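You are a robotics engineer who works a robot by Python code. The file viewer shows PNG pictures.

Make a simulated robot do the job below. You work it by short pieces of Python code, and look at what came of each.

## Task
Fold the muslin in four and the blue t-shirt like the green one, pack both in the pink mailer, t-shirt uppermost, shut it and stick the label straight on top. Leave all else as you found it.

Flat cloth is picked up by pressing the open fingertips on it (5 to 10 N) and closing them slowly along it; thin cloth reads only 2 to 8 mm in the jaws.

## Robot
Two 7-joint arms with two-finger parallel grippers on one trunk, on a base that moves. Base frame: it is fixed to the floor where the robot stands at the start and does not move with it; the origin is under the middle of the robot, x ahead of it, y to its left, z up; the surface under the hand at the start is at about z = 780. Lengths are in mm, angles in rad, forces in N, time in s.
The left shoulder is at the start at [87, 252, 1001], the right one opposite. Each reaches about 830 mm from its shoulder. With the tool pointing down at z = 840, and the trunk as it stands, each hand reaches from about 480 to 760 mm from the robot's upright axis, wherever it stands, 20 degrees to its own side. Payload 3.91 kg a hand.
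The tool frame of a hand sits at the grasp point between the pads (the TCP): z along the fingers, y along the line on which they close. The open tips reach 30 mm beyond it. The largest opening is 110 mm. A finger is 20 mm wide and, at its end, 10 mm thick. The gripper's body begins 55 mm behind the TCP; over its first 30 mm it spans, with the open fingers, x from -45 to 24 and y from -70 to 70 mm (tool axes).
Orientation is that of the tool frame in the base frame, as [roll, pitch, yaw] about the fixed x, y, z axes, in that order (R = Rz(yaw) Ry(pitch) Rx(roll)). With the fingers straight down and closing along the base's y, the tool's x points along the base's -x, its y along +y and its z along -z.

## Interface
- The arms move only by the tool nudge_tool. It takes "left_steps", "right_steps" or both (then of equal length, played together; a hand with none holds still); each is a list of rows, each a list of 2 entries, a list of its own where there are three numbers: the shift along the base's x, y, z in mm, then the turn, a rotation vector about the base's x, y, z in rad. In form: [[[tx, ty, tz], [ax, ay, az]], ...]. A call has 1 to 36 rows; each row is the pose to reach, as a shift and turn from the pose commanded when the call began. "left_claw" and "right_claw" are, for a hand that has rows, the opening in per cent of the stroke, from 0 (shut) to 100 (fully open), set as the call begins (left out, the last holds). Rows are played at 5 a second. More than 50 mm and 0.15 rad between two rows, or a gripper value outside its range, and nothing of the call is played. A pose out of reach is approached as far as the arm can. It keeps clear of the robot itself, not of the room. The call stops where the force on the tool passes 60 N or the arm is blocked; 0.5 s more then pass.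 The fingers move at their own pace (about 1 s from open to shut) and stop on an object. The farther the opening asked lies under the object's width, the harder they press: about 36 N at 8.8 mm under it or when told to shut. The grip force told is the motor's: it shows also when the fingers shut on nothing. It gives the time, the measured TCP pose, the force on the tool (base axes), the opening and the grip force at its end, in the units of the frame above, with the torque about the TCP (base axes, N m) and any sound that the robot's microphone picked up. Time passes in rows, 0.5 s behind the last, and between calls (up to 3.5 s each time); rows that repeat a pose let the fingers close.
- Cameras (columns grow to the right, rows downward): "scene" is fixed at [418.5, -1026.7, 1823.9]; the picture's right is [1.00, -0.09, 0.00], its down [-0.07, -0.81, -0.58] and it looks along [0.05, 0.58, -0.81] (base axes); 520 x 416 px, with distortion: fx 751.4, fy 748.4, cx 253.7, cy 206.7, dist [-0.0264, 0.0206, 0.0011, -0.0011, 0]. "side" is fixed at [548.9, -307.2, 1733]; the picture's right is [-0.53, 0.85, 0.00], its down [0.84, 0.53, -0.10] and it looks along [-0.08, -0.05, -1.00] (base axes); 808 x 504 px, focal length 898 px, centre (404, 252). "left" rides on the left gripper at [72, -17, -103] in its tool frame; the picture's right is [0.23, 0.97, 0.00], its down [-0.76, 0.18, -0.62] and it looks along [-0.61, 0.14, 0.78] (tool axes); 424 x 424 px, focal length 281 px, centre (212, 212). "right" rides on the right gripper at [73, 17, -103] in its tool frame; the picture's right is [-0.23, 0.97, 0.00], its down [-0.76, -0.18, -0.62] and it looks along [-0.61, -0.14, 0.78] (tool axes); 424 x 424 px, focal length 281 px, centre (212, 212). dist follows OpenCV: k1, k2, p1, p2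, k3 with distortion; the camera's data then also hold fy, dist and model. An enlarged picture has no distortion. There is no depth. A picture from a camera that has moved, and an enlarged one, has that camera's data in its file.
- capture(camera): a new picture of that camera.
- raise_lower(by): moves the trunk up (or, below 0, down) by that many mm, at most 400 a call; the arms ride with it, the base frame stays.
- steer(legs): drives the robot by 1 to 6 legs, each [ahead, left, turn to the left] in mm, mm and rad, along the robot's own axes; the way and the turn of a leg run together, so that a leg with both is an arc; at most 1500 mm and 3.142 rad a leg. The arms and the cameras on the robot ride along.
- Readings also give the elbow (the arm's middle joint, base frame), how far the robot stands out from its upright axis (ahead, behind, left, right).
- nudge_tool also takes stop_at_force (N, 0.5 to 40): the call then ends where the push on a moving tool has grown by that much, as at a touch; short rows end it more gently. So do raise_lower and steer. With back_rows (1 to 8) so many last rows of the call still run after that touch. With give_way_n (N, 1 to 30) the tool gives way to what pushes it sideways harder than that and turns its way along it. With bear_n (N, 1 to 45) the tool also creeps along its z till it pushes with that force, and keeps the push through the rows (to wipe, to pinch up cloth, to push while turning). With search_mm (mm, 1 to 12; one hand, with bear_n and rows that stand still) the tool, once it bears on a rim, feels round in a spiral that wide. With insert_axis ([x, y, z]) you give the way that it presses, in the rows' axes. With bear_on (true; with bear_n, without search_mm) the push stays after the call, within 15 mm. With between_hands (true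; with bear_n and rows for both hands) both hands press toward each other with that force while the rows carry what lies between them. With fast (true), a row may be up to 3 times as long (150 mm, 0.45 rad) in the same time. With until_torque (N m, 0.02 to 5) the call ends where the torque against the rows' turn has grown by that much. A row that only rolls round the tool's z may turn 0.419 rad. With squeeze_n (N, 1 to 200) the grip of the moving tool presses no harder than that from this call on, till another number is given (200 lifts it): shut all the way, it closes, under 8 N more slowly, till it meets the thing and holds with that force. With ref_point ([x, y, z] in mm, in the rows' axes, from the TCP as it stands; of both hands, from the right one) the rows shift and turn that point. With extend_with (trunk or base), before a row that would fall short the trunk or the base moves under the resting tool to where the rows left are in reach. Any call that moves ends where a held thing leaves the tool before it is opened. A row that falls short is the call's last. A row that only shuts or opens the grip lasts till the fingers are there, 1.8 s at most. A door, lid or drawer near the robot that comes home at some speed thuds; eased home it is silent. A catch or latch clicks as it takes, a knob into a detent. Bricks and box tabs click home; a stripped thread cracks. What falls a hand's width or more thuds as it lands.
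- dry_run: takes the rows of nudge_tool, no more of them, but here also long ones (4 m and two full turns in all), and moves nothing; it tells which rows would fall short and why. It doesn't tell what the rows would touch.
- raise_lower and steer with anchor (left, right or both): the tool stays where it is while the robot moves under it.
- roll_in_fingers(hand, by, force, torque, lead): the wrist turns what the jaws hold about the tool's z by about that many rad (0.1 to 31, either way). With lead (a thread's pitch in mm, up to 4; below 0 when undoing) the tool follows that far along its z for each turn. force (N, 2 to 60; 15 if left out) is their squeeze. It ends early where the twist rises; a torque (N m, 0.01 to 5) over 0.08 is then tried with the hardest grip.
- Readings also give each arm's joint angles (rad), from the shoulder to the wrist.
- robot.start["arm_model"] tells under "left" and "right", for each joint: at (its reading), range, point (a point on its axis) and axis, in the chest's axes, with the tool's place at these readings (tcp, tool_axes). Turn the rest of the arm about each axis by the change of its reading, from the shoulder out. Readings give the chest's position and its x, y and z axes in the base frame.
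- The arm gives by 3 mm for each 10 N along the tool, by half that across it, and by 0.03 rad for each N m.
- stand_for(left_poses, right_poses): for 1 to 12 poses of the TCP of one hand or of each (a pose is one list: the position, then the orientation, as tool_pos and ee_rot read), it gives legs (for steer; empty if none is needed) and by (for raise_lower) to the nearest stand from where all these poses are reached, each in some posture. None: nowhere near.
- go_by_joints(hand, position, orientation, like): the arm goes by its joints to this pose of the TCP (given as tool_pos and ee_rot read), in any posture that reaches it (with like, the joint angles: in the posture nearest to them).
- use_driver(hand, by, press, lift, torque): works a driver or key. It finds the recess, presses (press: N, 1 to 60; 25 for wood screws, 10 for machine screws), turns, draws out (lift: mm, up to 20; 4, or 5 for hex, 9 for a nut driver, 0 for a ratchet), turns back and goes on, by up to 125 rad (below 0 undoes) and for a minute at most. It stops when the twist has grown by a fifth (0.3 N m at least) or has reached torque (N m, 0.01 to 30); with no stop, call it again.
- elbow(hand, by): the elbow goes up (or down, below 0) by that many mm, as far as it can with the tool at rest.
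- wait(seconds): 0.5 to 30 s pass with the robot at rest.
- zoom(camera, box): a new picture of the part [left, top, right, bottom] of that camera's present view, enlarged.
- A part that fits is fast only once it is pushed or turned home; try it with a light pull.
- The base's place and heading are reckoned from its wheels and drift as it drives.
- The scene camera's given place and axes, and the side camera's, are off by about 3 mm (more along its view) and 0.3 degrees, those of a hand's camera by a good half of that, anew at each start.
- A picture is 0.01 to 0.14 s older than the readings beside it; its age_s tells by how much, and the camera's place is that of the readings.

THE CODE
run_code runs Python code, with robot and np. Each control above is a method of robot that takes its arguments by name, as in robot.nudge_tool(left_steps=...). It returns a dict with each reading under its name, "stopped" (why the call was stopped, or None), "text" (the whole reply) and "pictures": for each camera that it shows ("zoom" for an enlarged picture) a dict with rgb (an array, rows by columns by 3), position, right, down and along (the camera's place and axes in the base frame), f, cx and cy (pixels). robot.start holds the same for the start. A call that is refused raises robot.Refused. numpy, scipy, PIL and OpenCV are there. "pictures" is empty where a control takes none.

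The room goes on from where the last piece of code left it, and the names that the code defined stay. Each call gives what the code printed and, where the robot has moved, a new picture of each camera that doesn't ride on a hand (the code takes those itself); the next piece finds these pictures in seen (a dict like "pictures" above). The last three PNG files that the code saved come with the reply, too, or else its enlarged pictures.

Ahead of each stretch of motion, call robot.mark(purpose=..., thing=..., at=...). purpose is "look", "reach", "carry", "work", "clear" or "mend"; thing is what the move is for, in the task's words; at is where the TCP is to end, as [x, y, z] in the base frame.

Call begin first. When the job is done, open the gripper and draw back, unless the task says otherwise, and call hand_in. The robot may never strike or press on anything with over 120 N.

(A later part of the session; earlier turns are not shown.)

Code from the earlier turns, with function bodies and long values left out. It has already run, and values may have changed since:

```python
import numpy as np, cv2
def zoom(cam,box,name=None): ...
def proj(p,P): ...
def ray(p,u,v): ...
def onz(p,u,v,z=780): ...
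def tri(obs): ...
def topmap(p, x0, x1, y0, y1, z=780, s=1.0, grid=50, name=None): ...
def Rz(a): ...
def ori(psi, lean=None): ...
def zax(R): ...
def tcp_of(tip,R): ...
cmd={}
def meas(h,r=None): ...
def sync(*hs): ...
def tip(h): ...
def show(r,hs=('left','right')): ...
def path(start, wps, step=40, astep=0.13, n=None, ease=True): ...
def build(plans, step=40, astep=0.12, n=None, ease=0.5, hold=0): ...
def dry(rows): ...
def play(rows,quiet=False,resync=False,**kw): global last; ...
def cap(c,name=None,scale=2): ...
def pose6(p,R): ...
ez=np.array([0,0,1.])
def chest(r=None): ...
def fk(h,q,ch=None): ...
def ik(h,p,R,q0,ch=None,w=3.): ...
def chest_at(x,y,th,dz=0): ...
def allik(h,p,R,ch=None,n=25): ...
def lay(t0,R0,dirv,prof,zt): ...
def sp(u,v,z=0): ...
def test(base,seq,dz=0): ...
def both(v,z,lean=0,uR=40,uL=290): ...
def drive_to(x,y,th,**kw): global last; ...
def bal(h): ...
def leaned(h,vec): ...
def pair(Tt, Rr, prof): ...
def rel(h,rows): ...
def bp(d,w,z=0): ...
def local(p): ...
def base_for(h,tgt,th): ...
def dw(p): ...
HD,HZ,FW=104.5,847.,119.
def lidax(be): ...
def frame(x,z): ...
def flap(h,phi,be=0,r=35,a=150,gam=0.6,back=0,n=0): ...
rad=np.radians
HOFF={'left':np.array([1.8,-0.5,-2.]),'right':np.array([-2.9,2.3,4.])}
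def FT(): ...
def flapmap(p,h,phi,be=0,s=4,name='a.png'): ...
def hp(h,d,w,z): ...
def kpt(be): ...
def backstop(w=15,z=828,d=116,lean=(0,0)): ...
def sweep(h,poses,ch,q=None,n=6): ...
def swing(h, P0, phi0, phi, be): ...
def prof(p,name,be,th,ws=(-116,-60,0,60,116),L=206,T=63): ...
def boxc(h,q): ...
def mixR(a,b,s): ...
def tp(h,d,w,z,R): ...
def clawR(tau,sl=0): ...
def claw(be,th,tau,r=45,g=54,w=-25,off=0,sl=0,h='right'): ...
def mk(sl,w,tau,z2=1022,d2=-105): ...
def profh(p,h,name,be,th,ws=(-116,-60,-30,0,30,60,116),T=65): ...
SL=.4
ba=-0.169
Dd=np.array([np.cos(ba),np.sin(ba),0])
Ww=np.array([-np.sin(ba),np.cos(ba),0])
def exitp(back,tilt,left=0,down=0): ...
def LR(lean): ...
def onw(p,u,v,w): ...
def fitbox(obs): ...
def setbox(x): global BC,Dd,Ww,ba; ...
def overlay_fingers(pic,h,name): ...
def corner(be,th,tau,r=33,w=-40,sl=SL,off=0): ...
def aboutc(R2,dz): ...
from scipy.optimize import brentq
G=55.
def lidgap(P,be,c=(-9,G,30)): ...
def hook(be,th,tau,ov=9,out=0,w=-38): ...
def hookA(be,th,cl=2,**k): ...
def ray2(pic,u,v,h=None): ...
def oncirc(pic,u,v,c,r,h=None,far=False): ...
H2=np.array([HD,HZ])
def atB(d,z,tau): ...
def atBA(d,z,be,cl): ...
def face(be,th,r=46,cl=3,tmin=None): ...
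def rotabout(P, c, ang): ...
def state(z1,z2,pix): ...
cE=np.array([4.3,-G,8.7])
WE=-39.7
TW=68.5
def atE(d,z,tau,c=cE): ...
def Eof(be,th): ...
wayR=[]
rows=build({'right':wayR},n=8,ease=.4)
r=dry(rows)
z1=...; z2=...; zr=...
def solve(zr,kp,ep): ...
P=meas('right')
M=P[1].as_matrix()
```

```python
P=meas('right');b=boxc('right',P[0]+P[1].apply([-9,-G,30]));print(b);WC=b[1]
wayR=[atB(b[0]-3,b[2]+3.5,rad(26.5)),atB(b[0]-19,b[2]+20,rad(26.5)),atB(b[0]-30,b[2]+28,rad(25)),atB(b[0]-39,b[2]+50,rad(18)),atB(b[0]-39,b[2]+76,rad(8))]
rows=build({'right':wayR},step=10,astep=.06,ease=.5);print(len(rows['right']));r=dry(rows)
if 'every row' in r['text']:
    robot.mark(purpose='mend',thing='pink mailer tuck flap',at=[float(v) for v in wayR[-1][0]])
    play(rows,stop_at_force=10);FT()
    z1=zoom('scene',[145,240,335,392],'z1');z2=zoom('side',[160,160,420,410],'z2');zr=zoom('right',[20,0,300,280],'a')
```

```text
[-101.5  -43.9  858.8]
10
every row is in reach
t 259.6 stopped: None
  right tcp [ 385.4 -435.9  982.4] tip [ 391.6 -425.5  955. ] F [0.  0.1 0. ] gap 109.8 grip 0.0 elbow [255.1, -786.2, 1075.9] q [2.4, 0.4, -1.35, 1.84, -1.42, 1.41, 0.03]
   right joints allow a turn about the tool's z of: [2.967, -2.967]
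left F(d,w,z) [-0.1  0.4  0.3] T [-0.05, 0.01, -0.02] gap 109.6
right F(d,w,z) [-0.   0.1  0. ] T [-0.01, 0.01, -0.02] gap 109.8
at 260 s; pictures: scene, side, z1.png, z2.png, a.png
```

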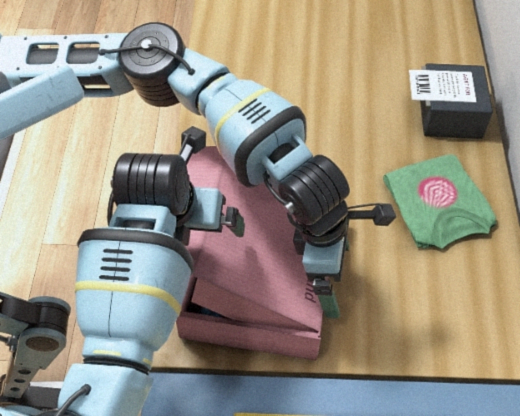

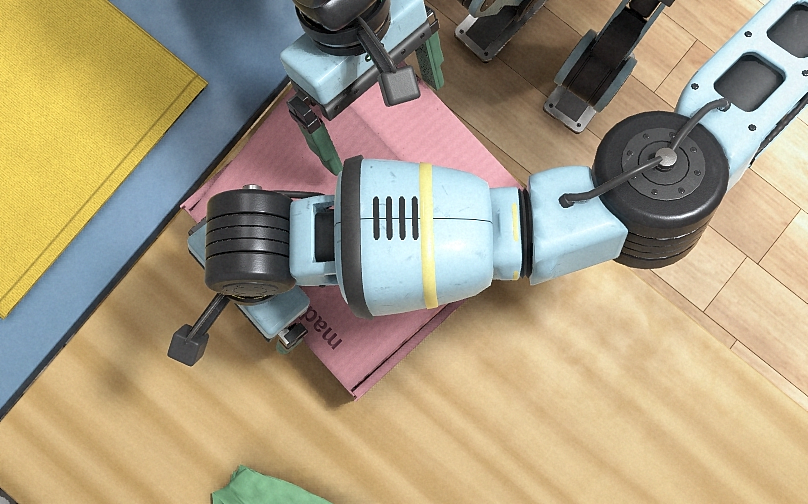

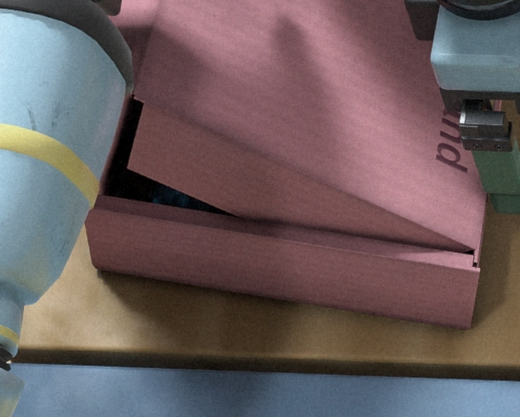

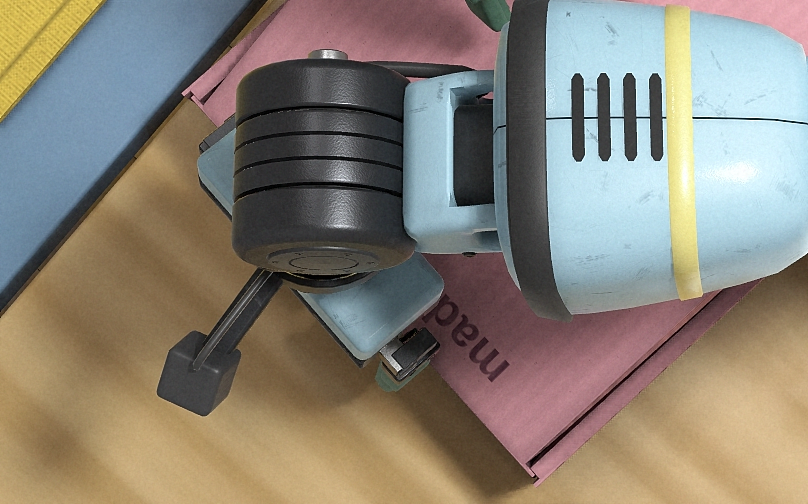

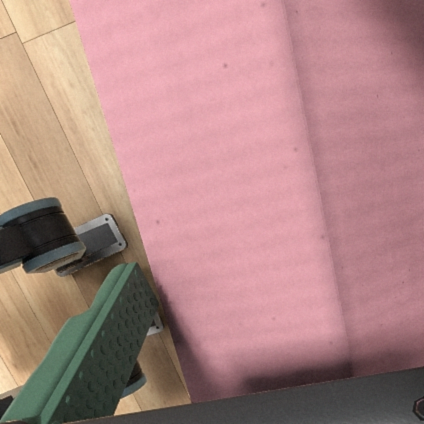

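```python
state(z1,z2,[(181,94),(537,487),(88,209),(480,268)])
Ks=[oncirc(zr,u,v,H2,207.5,'right')[0] for u,v in((309,150),(343,330))];K2=Ks[-1][[0,2]];be=np.arctan2(HD-K2[0],K2[1]-HZ);print(Ks,np.degrees(be),onw(z1,134,96,-119.5))
for u,v in((117,150),(147,255),(183,380)):
    q=oncirc(zr,u,v,K2,67.5,'right')[1];vv=q[[0,2]]-K2;print(q,'theta %.1f'%((np.degrees(np.arctan2(-vv[0],vv[1])-be))%360))
P=meas('right');print(boxc('right',P[0]+P[1].apply([-9,-G,30])))
```

```text
[487.7973, -414.4748, -0.2596] [ 1.3  0.8 -0.  -0.2 -1.6  0.4  0.2 -1. ]
[array([-74.7,  -2.2, 951.7]), array([-75.3, -63.6, 950.6])] 60.059180347287835 [ -74.1 -119.5  955.7]
[-140.1   14.9  931.7] theta 46.1
[-140.6  -23.2  933.3] theta 44.7
[-141.1  -74.3  935.4] theta 43.0
[-141.6  -41.9  934.1]
at 260 s; pictures: none, as the robot has not moved
```

```python
zb=zoom('side',[380,60,520,180],'b');z3=zoom('scene',[170,130,250,194],'z3')
```

```text
at 260 s; pictures: b.png, z3.png
```

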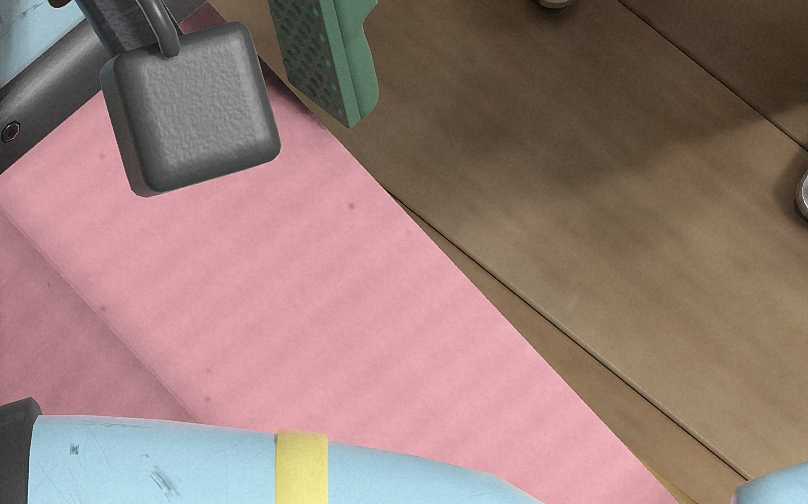

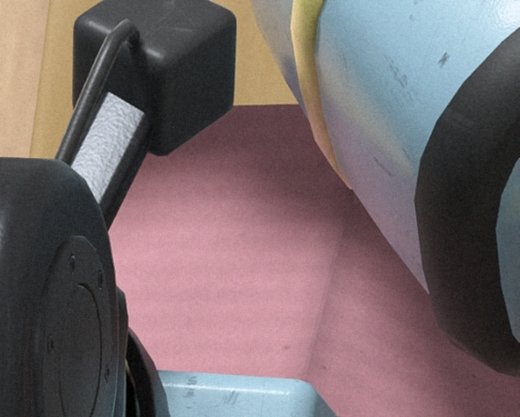

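```python
def hq(z): 
    q=dict(z);q['position']=np.array(z['position'])-(HOFF['right'][0]*Dd+HOFF['right'][1]*Ww+HOFF['right'][2]*ez);return q
S=[]
for a,b in(((157,222),(351,205)),((296,149),(207,399)),((323,237),(104,308))):
    t=tri([(hq(zr),*a),(zb,*b)]);S.append(dw(t[0]));print(dw(t[0]),np.round(t[1],1))
v=S[0]-S[2];print('gamma',np.degrees(np.arctan2(-v[0],v[2])));v=S[0]-S[1];print('gamma',np.degrees(np.arctan2(-v[0],v[2])))
print(dw(onz(zb,450,258,S[0][2]-2)))
```

```text
[-132.1  -12.9  940.2] [0.7 0.7]
[-79.   -1.2 954.3] [0.3 0.3]
[-76.3 -29.4 957.2] [0. 0.]
gamma 106.88118056870157
gamma 104.84735189801168
[-140.8    9.5  938.2]
at 260 s; pictures: none, as the robot has not moved
```

```python
WC=-42;TW=66.
def face(be,th,r=42,cl=6,off=.5):
    ga=be+th;T=np.array([-np.sin(ga),np.cos(ga)]);N=np.array([np.cos(ga),np.sin(ga)]);C=kpt(be)+r*T+off*N
    P,t=atBA(C[0],C[1],be,cl)
    if t<rad(3): P=atB(C[0],C[1],rad(3))
    return P
appr=[atB(-143,947,rad(6)),atB(-128,953,rad(4)),face(rad(59),rad(46),off=4)]
fs=[(59.5,48),(60,58),(61,70),(62.3,83),(63.8,95),(65.3,107)]
push=[face(rad(b),rad(t)) for b,t in fs]
for P in appr+push: print(boxc('right',P[0]+P[1].apply([-9,-G,30])),'tau %.0f'%np.degrees(np.arctan2(zax(P[1])@Dd,-zax(P[1])[2])))
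rows=build({'right':appr+push},step=6.5,astep=.05,ease=.3);print(len(rows['right']));r=dry(rows)
if 'every row' in r['text']:
    robot.mark(purpose='work',thing='pink mailer tuck flap',at=[float(v) for v in push[-1][0]])
    play(rows,stop_at_force=18);FT()
    z1=zoom('scene',[145,240,335,392],'z1');z2=zoom('side',[160,160,420,410],'z2');zr=zoom('right',[20,0,300,280],'a')
```

```text
[-143.  -42.  947.] tau 6
[-128.  -42.  953.] tau 4
[-114.1  -42.   946.3] tau 3
[-113.6  -42.   939.7] tau 3
[-111.7  -42.   931. ] tau 3
[-108.1  -42.   919.9] tau 3
[-102.7  -42.   908.7] tau 3
[-96.4 -42.  899.2] tau 3
[-89.2 -42.  891.7] tau 3
17
right hand would fall short: row 13, 14, 15, 16, 17 (row 13: the arm would meet the other arm; short by 5.0 mm and 0.0 rad; the last pose is in reach with the trunk moved by -50.0 mm; with extend_with the robot looks for a place from which the rows are in reach)
at 260 s; pictures: scene, side
```

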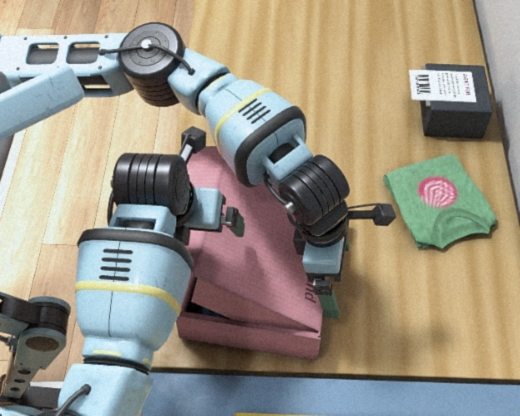

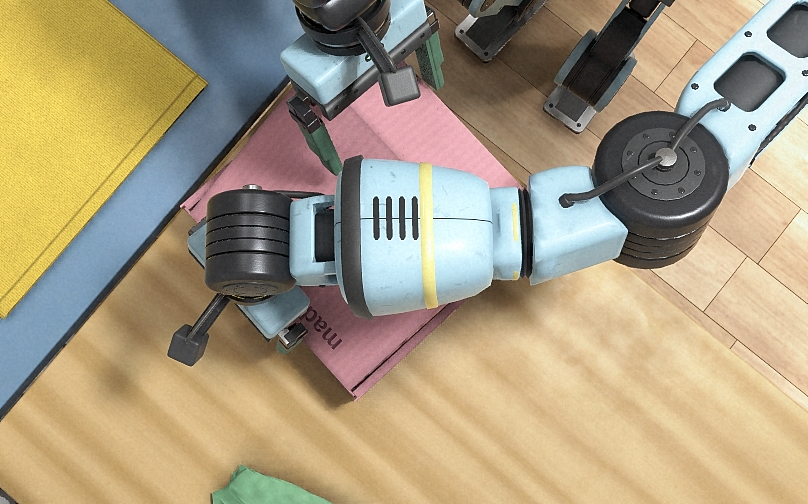

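```python
def facet(be,th,tau,r=42,off=.5):
    ga=be+th;T=np.array([-np.sin(ga),np.cos(ga)]);N=np.array([np.cos(ga),np.sin(ga)]);C=kpt(be)+r*T+off*N
    return atB(C[0],C[1],tau)
appr=[atB(-143,947,rad(7)),atB(-128,953,rad(7)),facet(rad(59),rad(46),rad(7),off=4)]
fs=[(59.5,48,7),(60,58,9),(61,70,12),(62.3,83,15),(63.8,95,18),(65.3,107,20)]
push=[facet(rad(b),rad(t),rad(a)) for b,t,a in fs]
ins=[facet(rad(b),rad(t),rad(a)) for b,t,a in[(69,106.5,20),(72,106,20),(75,103,20)]]
for P in push[-1:]+ins: print(boxc('right',P[0]+P[1].apply([-9,-G,30])),boxc('right',P[0]+P[1].apply([-9,-G-10,30])))
r=dry(build({'right':appr+push+ins},step=6.5,astep=.05,ease=.3))
rows=build({'right':appr+push},step=6.5,astep=.05,ease=.3)
if 'every row' in r['text']:
    robot.mark(purpose='work',thing='pink mailer tuck flap',at=[float(v) for v in push[-1][0]])
    play(rows,stop_at_force=18);FT()
    z1=zoom('scene',[145,240,335,392],'z1');z2=zoom('side',[160,160,420,410],'z2');zr=zoom('right',[20,0,300,280],'a')
```

```text
[-89.2 -42.  891.7] [-98.6 -42.  888.3]
[-92.1 -42.  879.2] [-101.5  -42.   875.8]
[-93.9 -42.  868.9] [-103.3  -42.   865.4]
[-96.9 -42.  858.5] [-106.3  -42.   855.1]
every row is in reach
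t 263.8 stopped: None
  right tcp [ 425.  -445.4  949.6] tip [ 436.2 -436.2  923.3] F [-4.9  1.6  2.7] gap 110.1 grip 1.9 elbow [255.1, -791.0, 1063.0] q [2.37, 0.43, -1.44, 1.86, -1.66, 1.32, -0.02]
   right joints allow a turn about the tool's z of: [2.967, -2.967]
left F(d,w,z) [ 3.2 -0.2  1.6] T [-0.07, 0.04, 0.12] gap 109.6
right F(d,w,z) [-5.1  0.3  2.7] T [0.08, 0.33, -0.03] gap 110.1
at 264 s; pictures: scene, side, z1.png, z2.png, a.png
```

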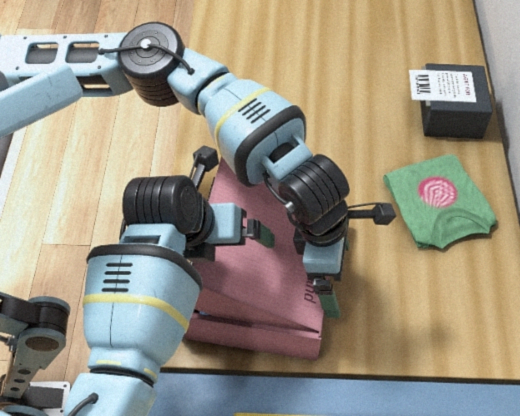

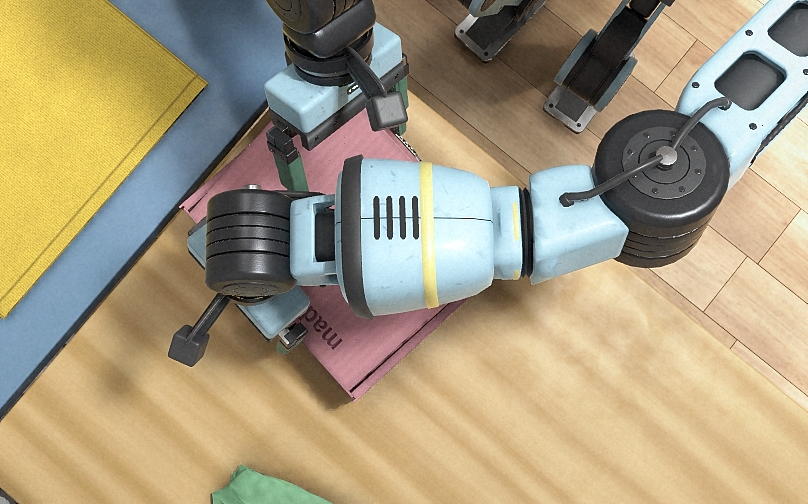

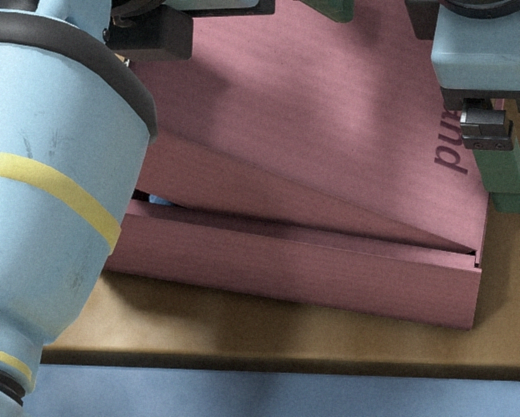

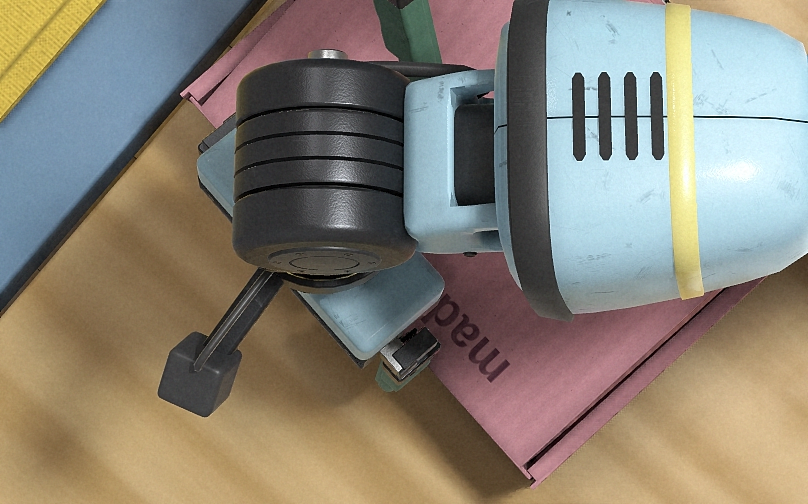

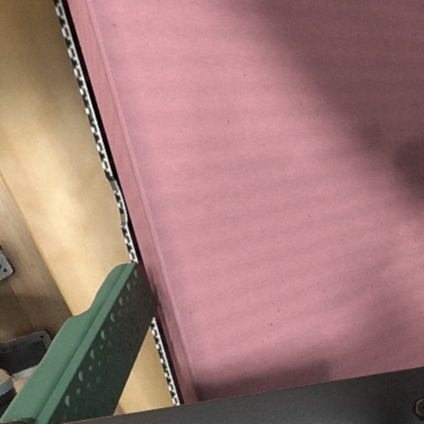

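```python
zq=zoom('right',[50,0,150,100],'b');zq2=zoom('right',[90,180,190,280],'c')
print('cam',ray2(zr,100,150,'right'))
Ks=[oncirc(zr,u,v,H2,207.5,'right')[0] for u,v in((93,40),(127,150),(178,330))];print(Ks,[np.degrees(np.arctan2(HD-k[0],k[2]-HZ)).round(1) for k in Ks])
def atz(pic,u,v,z,h='right'): o,d=ray2(pic,u,v,h);return o+(z-o[2])/d[2]*d
print('wall',[atz(zr,u,v,847) for u,v in((69,40),(101,150),(166,360))])
print('tuck edge',[atz(zr,u,v,868) for u,v in((78,40),(110,150),(173,360))])
P=meas('right');print(boxc('right',P[0]+P[1].apply([-9,-G,30])))
```

```text
cam (array([ -71.1,  -17.5, 1061.9]), array([-0.1,  0.2, -1. ]))
[array([-83.8,  33.2, 934.3]), array([-83.3,   6.4, 935.2]), array([-84.2, -44.8, 933.4])] [np.float64(65.1), np.float64(64.9), np.float64(65.4)]
wall [array([-101.8,   69.2,  847. ]), array([-102.7,   25.1,  847. ]), array([-102.8,  -76.5,  847. ])]
tuck edge [array([-95.6,  60.3, 868. ]), array([-96.2,  20.3, 868. ]), array([-96.7, -71.7, 868. ])]
[-92.8 -41.3 892.2]
at 264 s; pictures: b.png, c.png
```

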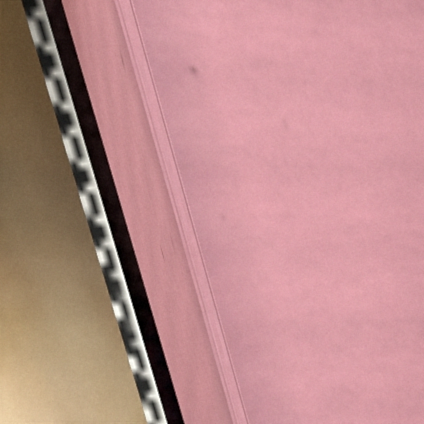

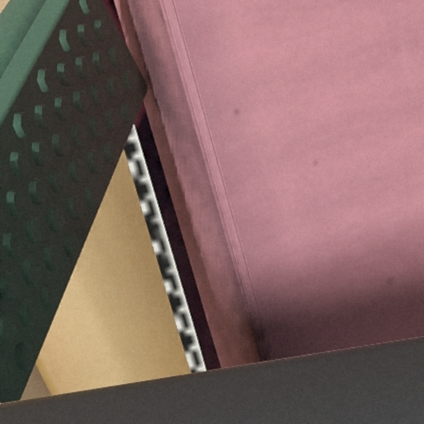

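```python
ins=[facet(rad(b),rad(t),rad(a)) for b,t,a in[(69,107,20),(72.5,106.5,19),(75.7,103,17)]]
print(boxc('right',ins[-1][0]+ins[-1][1].apply([-9,-G-10,30])))
rows=build({'right':ins},n=8,ease=.5);r=dry(rows)
if 'every row' in r['text']:
    robot.mark(purpose='work',thing='pink mailer tuck flap',at=[float(v) for v in ins[-1][0]])
    play(rows,stop_at_force=12);FT()
    z1=zoom('scene',[145,240,335,392],'z1');zr=zoom('right',[20,0,300,280],'a')
```

```text
[-106.6  -42.   853.1]
every row is in reach
t 266.1 stopped: None
  right tcp [ 420.9 -444.5  910.8] tip [ 430.9 -435.   884.2] F [-3.5  1.6  1.5] gap 110.1 grip 1.6 elbow [257.0, -793.9, 1043.9] q [2.31, 0.44, -1.48, 1.88, -1.69, 1.27, -0.0]
   right joints allow a turn about the tool's z of: [2.967, -2.967]
left F(d,w,z) [2.8 0.  1.8] T [-0.1, 0.01, 0.12] gap 109.6
right F(d,w,z) [-3.8  0.6  1.5] T [0.04, 0.21, -0.05] gap 110.1
at 266 s; pictures: scene, side, z1.png, a.png
```

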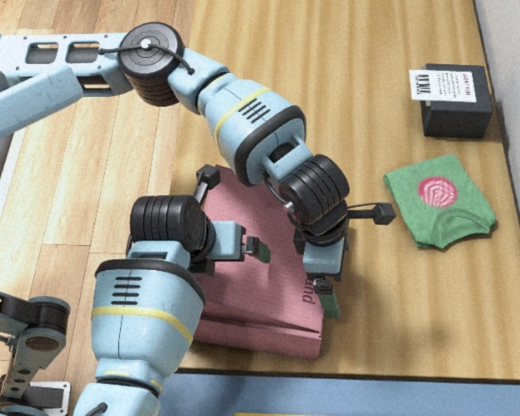

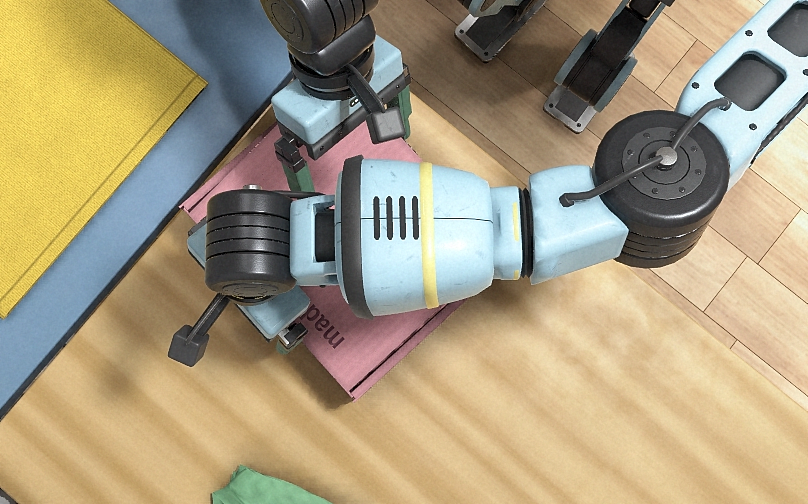

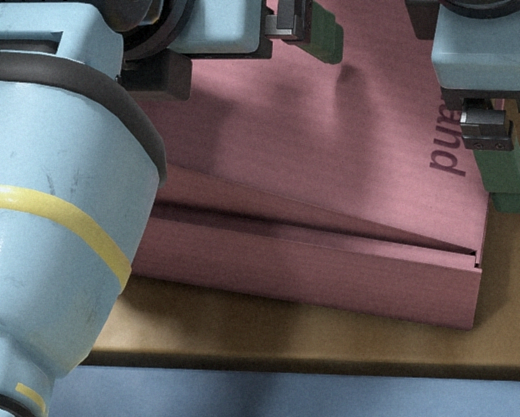

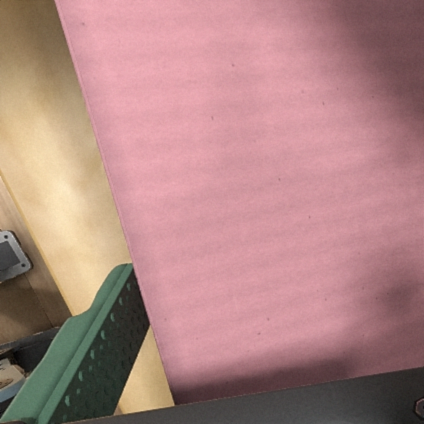

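```python
Ks=[oncirc(zr,u,v,H2,208.5,'right')[0] for u,v in((68,40),(100,150),(162,360))];bs_=[np.degrees(np.arctan2(HD-k[0],k[2]-HZ)).round(1) for k in Ks];print(Ks,bs_)
print('lid side edge',[onw(z1,u,v,-119.5) for u,v in((170,165),(300,201))])
zz=zoom('side',[380,90,440,170],'z')
def atA(d,z,tau,sl=SL,w=-42): R=clawR(tau,sl);return (hp('right',d,w,z)-R.apply([-9,G+2,30]),R)
P=meas('right');print(boxc('right',P[0]+P[1].apply([-9,G+2,30])))
wayR=[atA(-10,894,rad(16)),atA(-38,890,rad(6)),atA(-44,872,rad(1)),atA(-45,856,rad(0))]
for Q in wayR: print(boxc('right',Q[0]+Q[1].apply([-9,-G,30])),lidgap(Q,rad(75.5)))
rows=build({'right':wayR},step=14,astep=.07,ease=.5);print(len(rows['right']));r=dry(rows)
```

```text
[array([-89.3,  23.1, 924. ]), array([-90. ,   2.8, 922.1]), array([-91.5, -46.6, 918.1])] [np.float64(68.3), np.float64(68.9), np.float64(70.1)]
lid side edge [array([ -59.5, -119.5,  890.2]), array([   8.3, -119.5,  872.4])]
[  9.1 -41.9 884.7]
[-117.7  -42.   863.1] 14.319351907616063
[-149.4  -42.   878.3] 3.750783195981704
[-156.  -42.  870.] -15.012216344788424
[-157.  -42.  856.] -30.71924185084493
7
every row is in reach
at 266 s; pictures: scene, side, z.png
```

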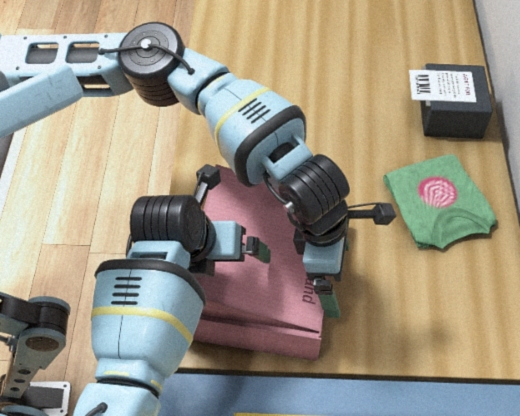

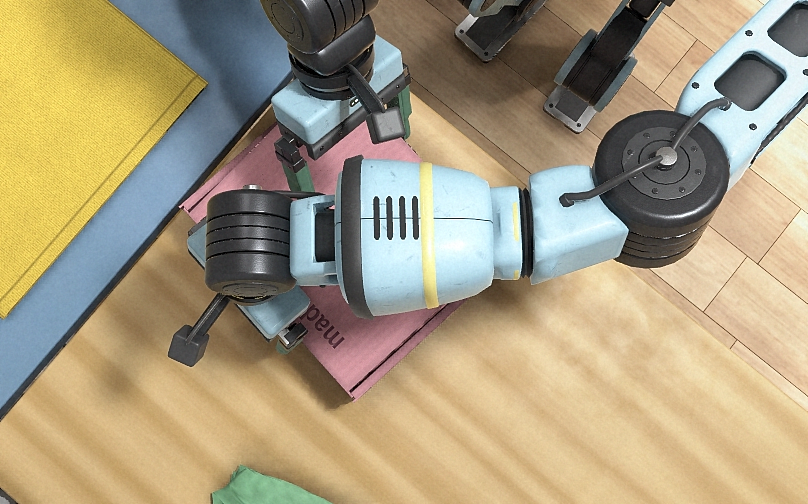

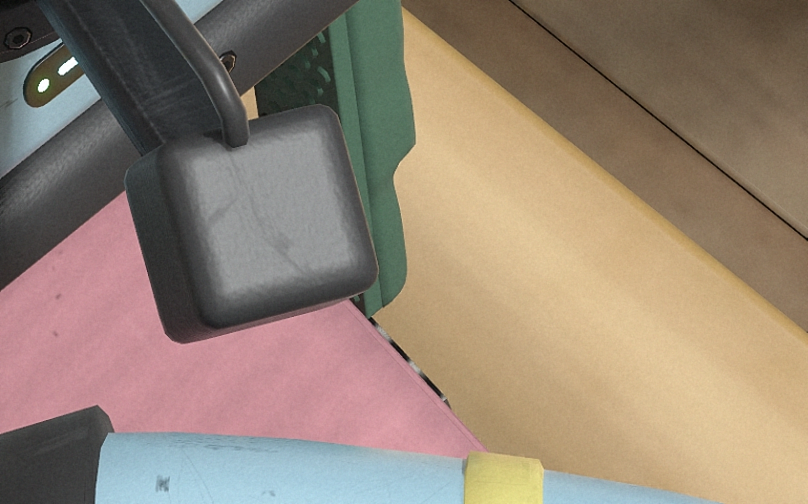

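```python
wayR=[atA(-8,890,rad(15)),atA(-34,888,rad(6)),atA(-43,872,rad(1)),atA(-45,856,rad(0)),atA(-45,840,rad(0))]
rows=build({'right':wayR},step=7,astep=.05,ease=.2);print(len(rows['right']));r=dry(rows)
if 'every row' in r['text']:
    robot.mark(purpose='work',thing='pink mailer lid',at=[float(v) for v in atA(-45,848,0)[0]])
    play(rows,stop_at_force=17);FT();P=meas('right');print(boxc('right',P[0]+P[1].apply([-9,G+2,30])))
    z1=zoom('scene',[145,240,335,392],'z1');zr=zoom('right',[20,0,300,280],'a');z2=zoom('side',[160,60,560,420],'z2')
```

```text
13
every row is in reach
t 269.9 stopped: None
  right tcp [ 374.6 -432.8  887. ] tip [ 377.7 -421.3  859.5] F [-1.6  0.1 14.7] gap 109.4 grip 0.0 elbow [258.1, -796.1, 1021.9] q [2.24, 0.44, -1.45, 1.9, -1.5, 1.28, 0.04]
   right joints allow a turn about the tool's z of: [2.967, -2.967]
left F(d,w,z) [-0.   0.4  0.7] T [-0.04, 0.03, -0.02] gap 109.6
right F(d,w,z) [-1.6 -0.3 14.7] T [-0.24, -0.8, -0.06] gap 109.4
[-44.8 -42.3 844.9]
at 270 s; pictures: scene, side, z1.png, a.png, z2.png
```

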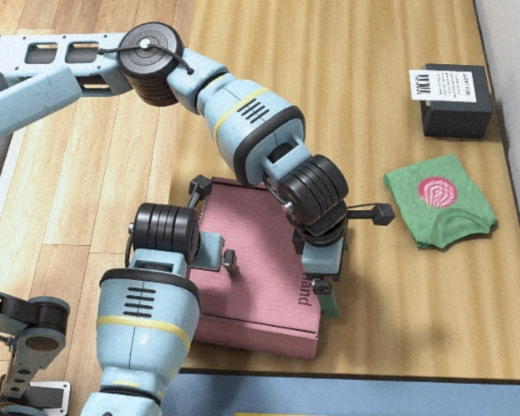

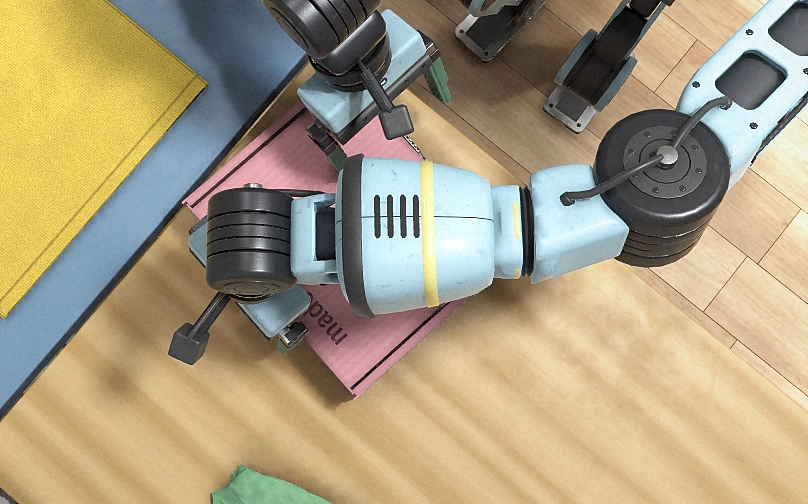

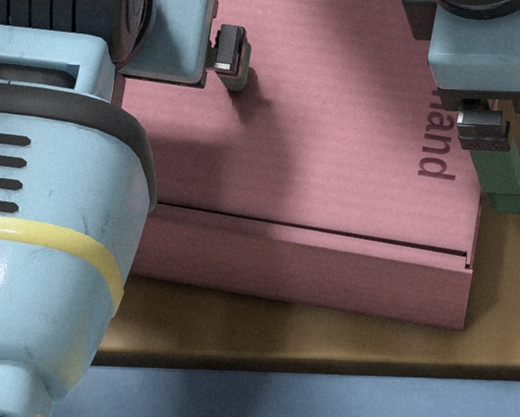

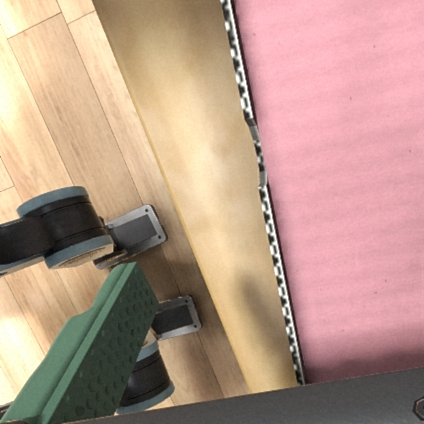

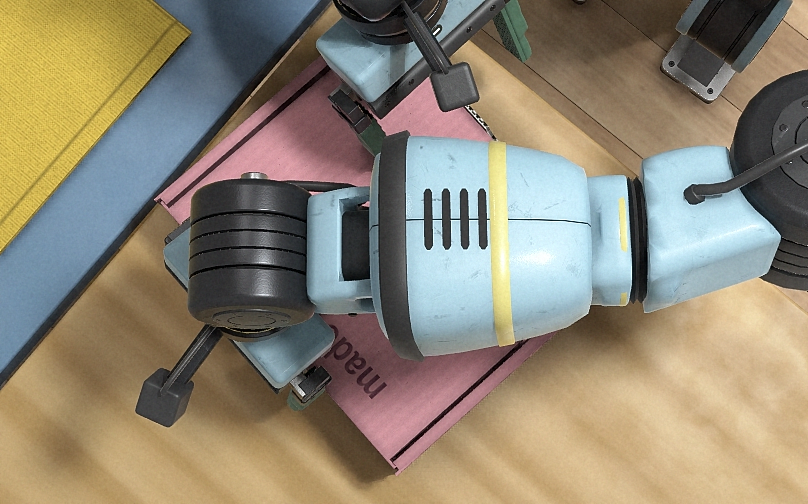

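```python
zd=zoom('scene',[400,52,504,146],'z');zd2=zoom('scene',[404,60,464,112],'z2')
print(zd['rgb'].shape)
```

```text
(417, 520, 3)
at 270 s; pictures: z.png, z2.png
```

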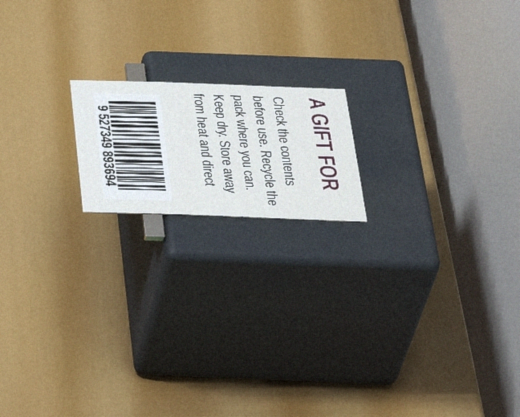

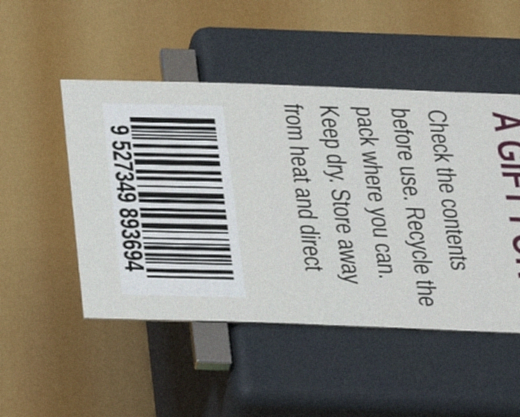

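```python
def height(pic,bot,top):
    b=onz(pic,*bot,780);o=np.array(pic['position']);d=ray(pic,*top);t=((b-o)[:2]@d[:2])/(d[:2]@d[:2]);q=o+t*d;return b,q
for bot,top in(((134,379),(163,262)),((395,385),(441,268))): print(height(zd,bot,top))
for zz_ in(860,870,880):
    c=[onz(zd,u,v,zz_) for u,v in((71,80),(84,211),(367,222),(345,89))];print(zz_,c,[np.linalg.norm(c[i]-c[(i+1)%4]).round(1) for i in range(4)],np.arctan2(*(c[2]-c[1])[[1,0]]),np.arctan2(*(c[3]-c[0])[[1,0]]),np.arctan2(*((c[0]-c[1])[[0,1]]*[-1,1])))
    print('   peel',[onz(zd,u,v,zz_) for u,v in((126,63),(145,237),(164,237))],'top',[onz(zd,u,v,zz_) for u,v in((142,51),(163,262),(441,268),(403,62))])
```

```text
(array([ 812.1, -152. ,  780. ]), array([ 810.8, -151.4,  850.6]))
(array([ 919.8, -165.1,  780. ]), array([ 920.3, -165.5,  851.5]))
860 [array([792.3, -55.7, 860. ]), array([ 781.7, -129.6,  860. ]), array([ 893.3, -145.9,  860. ]), array([904.2, -71.2, 860. ])] [np.float64(74.7), np.float64(112.8), np.float64(75.5), np.float64(112.9)] -0.1447991701127534 -0.137941459966318 -0.1423191919784034
   peel [array([817.3, -47.9, 860. ]), array([ 802.9, -145.9,  860. ]), array([ 810.5, -146.6,  860. ])] top [array([825.5, -41.4, 860. ]), array([ 807. , -159.8,  860. ]), array([ 915.9, -173. ,  860. ]), array([932.4, -57.8, 860. ])]
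870 [array([788.4, -65.7, 870. ]), array([ 778. , -138.9,  870. ]), array([ 888.4, -155. ,  870. ]), array([899.1, -81.1, 870. ])] [np.float64(73.9), np.float64(111.6), np.float64(74.7), np.float64(111.7)] -0.1447991701127529 -0.13794145996631937 -0.14231919197840304
   peel [array([813.1, -58. , 870. ]), array([ 798.9, -155. ,  870. ]), array([ 806.4, -155.7,  870. ])] top [array([821.3, -51.7, 870. ]), array([ 803. , -168.8,  870. ]), array([ 910.8, -181.9,  870. ]), array([927. , -67.8, 870. ])]
880 [array([784.6, -75.8, 880. ]), array([ 774.2, -148.2,  880. ]), array([ 883.5, -164.2,  880. ]), array([894.1, -91. , 880. ])] [np.float64(73.2), np.float64(110.4), np.float64(73.9), np.float64(110.6)] -0.14479917011275312 -0.1379414599663167 -0.14231919197840315
   peel [array([809. , -68.2, 880. ]), array([ 794.9, -164.1,  880. ]), array([ 802.3, -164.8,  880. ])] top [array([817.1, -61.9, 880. ]), array([ 798.9, -177.8,  880. ]), array([ 905.6, -190.7,  880. ]), array([921.7, -77.9, 880. ])]
at 270 s; pictures: none, as the robot has not moved
```

```python
LZ=852.;lc=[onz(zd,u,v,LZ) for u,v in((71,80),(84,211),(367,222),(345,89))];la=-0.142
Lm=(lc[0]+lc[1])/2;print(lc,Lm)
def labR(yaw,al,side):
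    f=np.array([np.cos(yaw),np.sin(yaw),0]);l=np.array([-np.sin(yaw),np.cos(yaw),0]);return frame(side*l,np.cos(al)*f-np.sin(al)*ez)
Lf=np.array([np.cos(la),np.sin(la),0])
for side in(1,-1):
  for al in(25,):
    R=labR(la,rad(al),side);t=Lm+19*Lf
    g=(tcp_of(t,R),R);pre=(g[0]-70*zax(R),R)
    R0=cmd['left'][1]
    up=tp('left',130,15,905,R0)
    mid=(tcp_of([665,-260,925],mixR(R0,R,.5)),mixR(R0,R,.5))
    R2=labR(la,rad(45),side);pe=(tcp_of(t+30*Lf+85*ez,R2),R2)
    R3=labR(ba,rad(40),side);R4=labR(ba,rad(25),side)
    poses=[cmd['left'],up,mid,pre,g,pe,tp('left',60,200,960,R3),tp('left',-30,0,940,R3),tp('left',-46,0,860,R4),tp('left',-90,0,880,R4)]
    print('side',side,al);sweep('left',poses,None)
    dry(build({'left':poses[1:]},step=120,astep=.14,ease=0,n=None) if 0 else {'left':poses[1:]})
```

```text
[array([795.4, -47.6, 852. ]), array([ 784.7, -122.2,  852. ]), array([ 897.3, -138.6,  852. ]), array([908.2, -63.3, 852. ])] [790.1 -84.9 852. ]
side 1 25
left 0 err 0.0 [ 2.4  0.  -1.8  0.8 -1.4  1.4  0.7] margin 0.40 elbow [ 348. -213. 1055.]
left 1 err 0.0 [ 2.5 -0.  -1.8  0.7 -1.4  1.5  0.5] margin 0.38 elbow [ 340. -219. 1087.]
left 2 err 0.0 [ 2.5  0.7 -1.8  1.4 -1.6  0.9  1.4] margin 0.48 elbow [ 311.   15. 1078.]
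left 3 err 0.0 [ 2.2  1.  -1.6  1.4 -2.4  0.5  2.5] margin 0.51 elbow [272.  84. 997.]
left 4 err 0.0 [ 2.1  0.7 -1.7  1.  -2.1  0.4  2.2] margin 0.74 elbow [317.  22. 987.]
left 5 err 22.9 [ 2.3  0.3 -1.5  0.2 -1.6  0.9  1.4] margin 0.15 elbow [ 356. -106. 1046.]
left 6 err 0.0 [ 2.4  0.9 -1.6  1.9 -2.1  1.2  2.5] margin 0.45 elbow [ 278.   71. 1058.]
left 7 err 0.0 [ 2.2  0.5 -1.3  2.1 -2.3  1.7  3. ] margin 0.00 elbow [ 351.  -66. 1018.]
left 8 err 16.3 [ 1.9  0.5 -1.4  2.3 -2.9  1.8  3. ] margin 0.00 elbow [337. -55. 918.]
left 9 err 12.7 [ 1.9  0.4 -1.4  2.5 -2.9  1.9  3. ] margin 0.00 elbow [338. -66. 910.]
left hand would fall short: row 5, 8, 9 (row 5: the arm is stretched; short by 25.0 mm and 0.087 rad; another posture of the arm reaches the last pose; with extend_with the robot looks for a place from which the rows are in reach)
side -1 25
left 0 err 0.0 [ 2.4  0.  -1.8  0.8 -1.4  1.4  0.7] margin 0.40 elbow [ 348. -213. 1055.]
left 1 err 0.0 [ 2.5 -0.  -1.8  0.7 -1.4  1.5  0.5] margin 0.38 elbow [ 340. -219. 1087.]
left 2 err 0.0 [ 2.6  0.5 -2.   1.4 -1.8  1.2  0.2] margin 0.35 elbow [ 324.  -46. 1120.]
left 3 err 0.0 [ 2.5  0.9 -2.2  1.4 -2.4  0.4 -0.3] margin 0.39 elbow [ 277.   71. 1058.]
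left 4 err 0.0 [ 2.4  0.6 -2.3  1.  -2.2  0.1 -0.4] margin 0.25 elbow [ 325.    0. 1045.]
left 5 err 22.9 [ 2.3  0.3 -1.8  0.2 -1.3  0.9 -1.8] margin 0.15 elbow [ 356. -106. 1046.]
left 6 err 0.0 [ 2.7  0.9 -2.   1.9 -2.   1.  -0.5] margin 0.23 elbow [ 263.   65. 1116.]
left 7 err 0.0 [ 2.7  0.5 -1.8  2.1 -2.1  1.3  0.1] margin 0.27 elbow [ 316.  -61. 1148.]
left 8 err 0.0 [ 2.5  0.4 -2.   2.3 -2.7  1.6  0.5] margin 0.18 elbow [ 345.  -88. 1088.]
left 9 err 0.0 [ 2.5  0.4 -2.   2.5 -2.6  1.7  0.5] margin 0.04 elbow [ 340.  -92. 1104.]
left hand would fall short: row 5, 7, 8 (row 5: the arm is stretched; short by 31.0 mm and 0.105 rad; another posture of the arm reaches the last pose; with extend_with the robot looks for a place from which the rows are in reach)
at 270 s; pictures: scene, side
```

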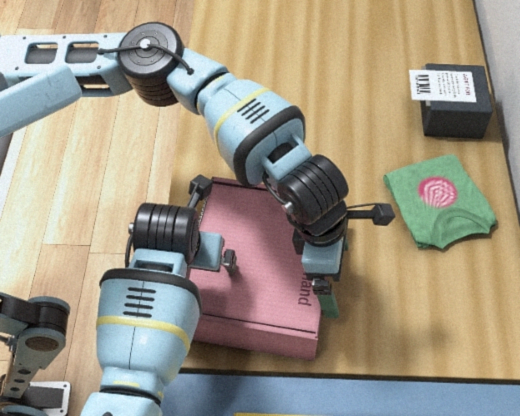

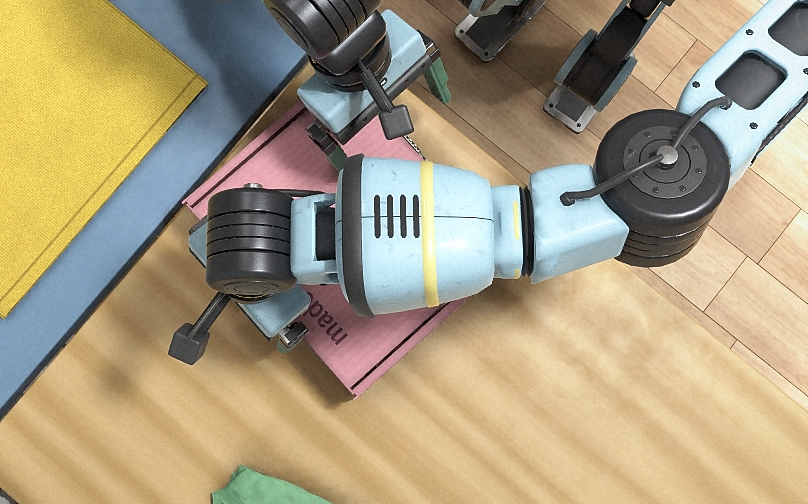

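```python
AL=rad(25);Rg=labR(la,AL,-1);o=np.array([-2.,1.,3.])
tg=Lm+19*Lf+o
preL=(tcp_of(tg-62*zax(Rg),Rg),Rg);R0=cmd['left'][1]
wayL=[tp('left',129,-2,862,R0),(tcp_of([625,-370,915],mixR(R0,Rg,.2)),mixR(R0,Rg,.2)),(tcp_of([680,-190,915],mixR(R0,Rg,.7)),mixR(R0,Rg,.7)),(tcp_of(tg-80*zax(Rg)+[-2,-12,2],Rg),Rg),preL]
pR,RR=cmd['right']
wayR=[(pR+28*ez,RR),(pR+50*ez-45*Ww,RR),(pR+58*ez-115*Ww-8*Dd,RR),(pR+60*ez-148*Ww-10*Dd,RR),(pR+60*ez-150*Ww-10*Dd,RR)]
rows=build({'left':wayL,'right':wayR},step=40,astep=.13,ease=.7);print(len(rows['left']));r=dry(rows)
if 'every row' in r['text']:
    robot.mark(purpose='reach',thing='label',at=[float(v) for v in tcp_of(tg,Rg)])
    play(rows,left_claw=34,squeeze_n=200);FT()
    pl=cap('left','l');z1=zoom('scene',[150,160,350,380],'z1');zd3=zoom('scene',[330,30,504,150],'z')
```

```text
22
every row is in reach
t 274.7 stopped: None
  left tcp [725.6 -74.8 893.7] tip [752.3 -79.2 880.7] F [-0.6  0.3  0.9] gap 37.0 grip 0.1 elbow [281.0, 69.0, 1053.0] q [2.48, 0.89, -2.13, 1.35, -2.32, 0.35, -0.44]
  right tcp [ 327.2 -574.7  939.9] tip [ 329.5 -563.3  912.3] F [0.  0.3 0.2] gap 109.8 grip 0.0 elbow [166.0, -905.8, 1031.0] q [2.28, 0.87, -1.3, 2.11, -1.26, 1.43, -0.15]
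   left joints allow a turn about the tool's z of: [3.142, -4.887] | right joints allow a turn about the tool's z of: [3.316, -2.793]
left F(d,w,z) [-0.7  0.1  0.9] T [-0.02, 0.09, -0.02] gap 37.0
right F(d,w,z) [-0.1  0.3  0.2] T [-0.04, 0.02, -0.01] gap 109.8
at 275 s; pictures: scene, side, l.png, z1.png, z.png
```

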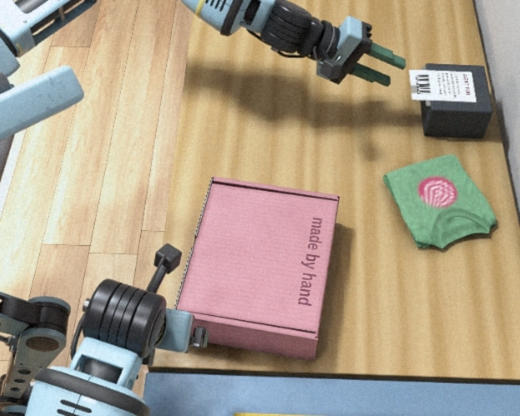

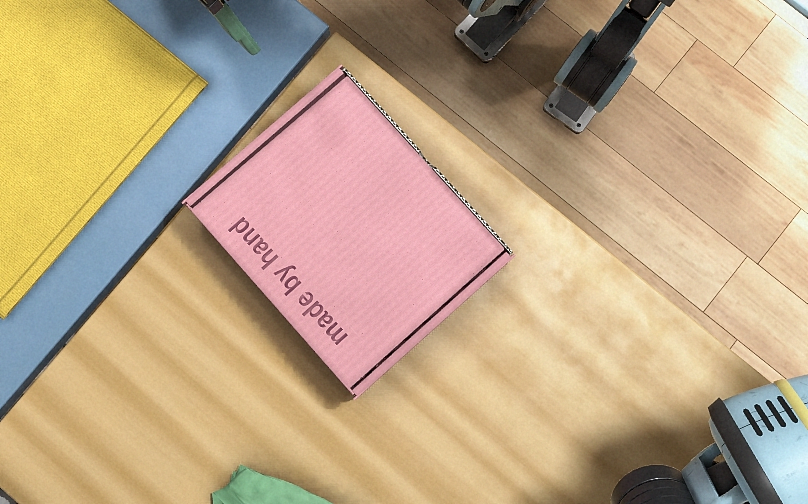

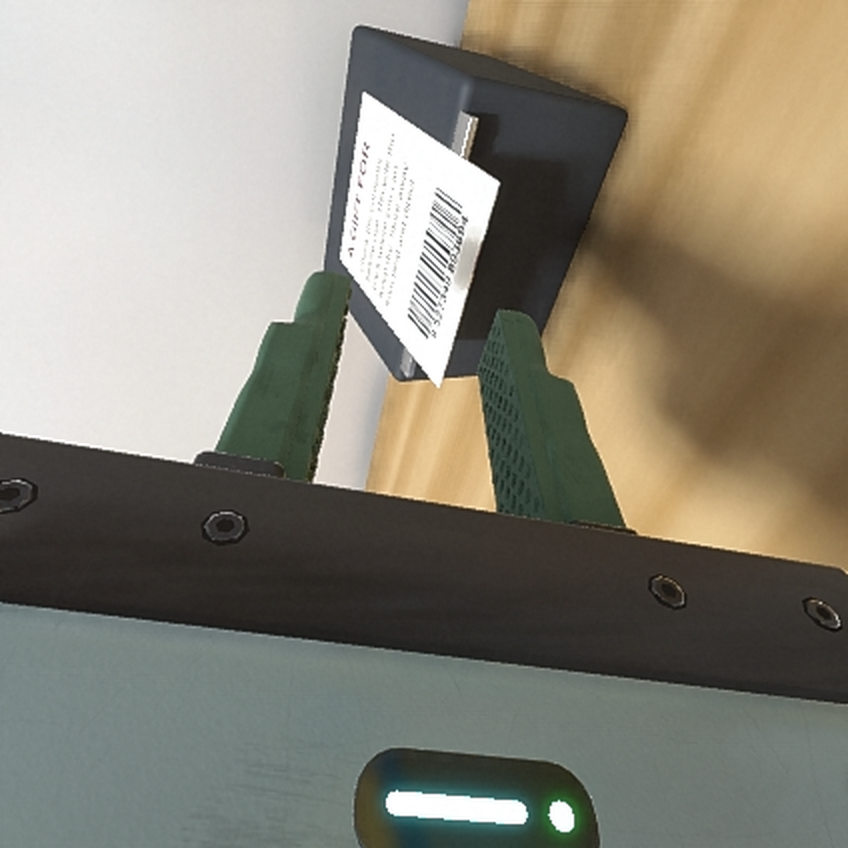

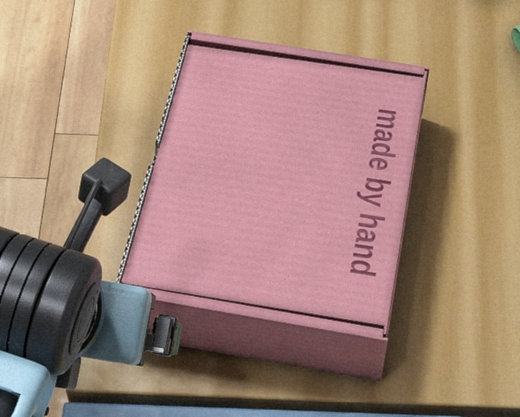

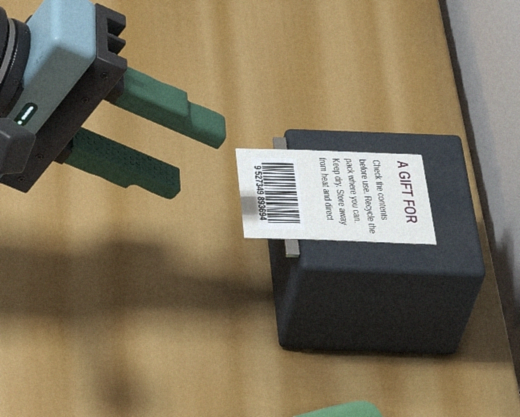

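```python
zl=zoom('left',[130,30,310,210],'l');print(zl['rgb'].shape)
zf=zoom('scene',[365,40,435,104],'z');overlay_fingers(zf,'left','z')
```

```text
(424, 424, 3)
at 275 s; pictures: l.png, z.png
```

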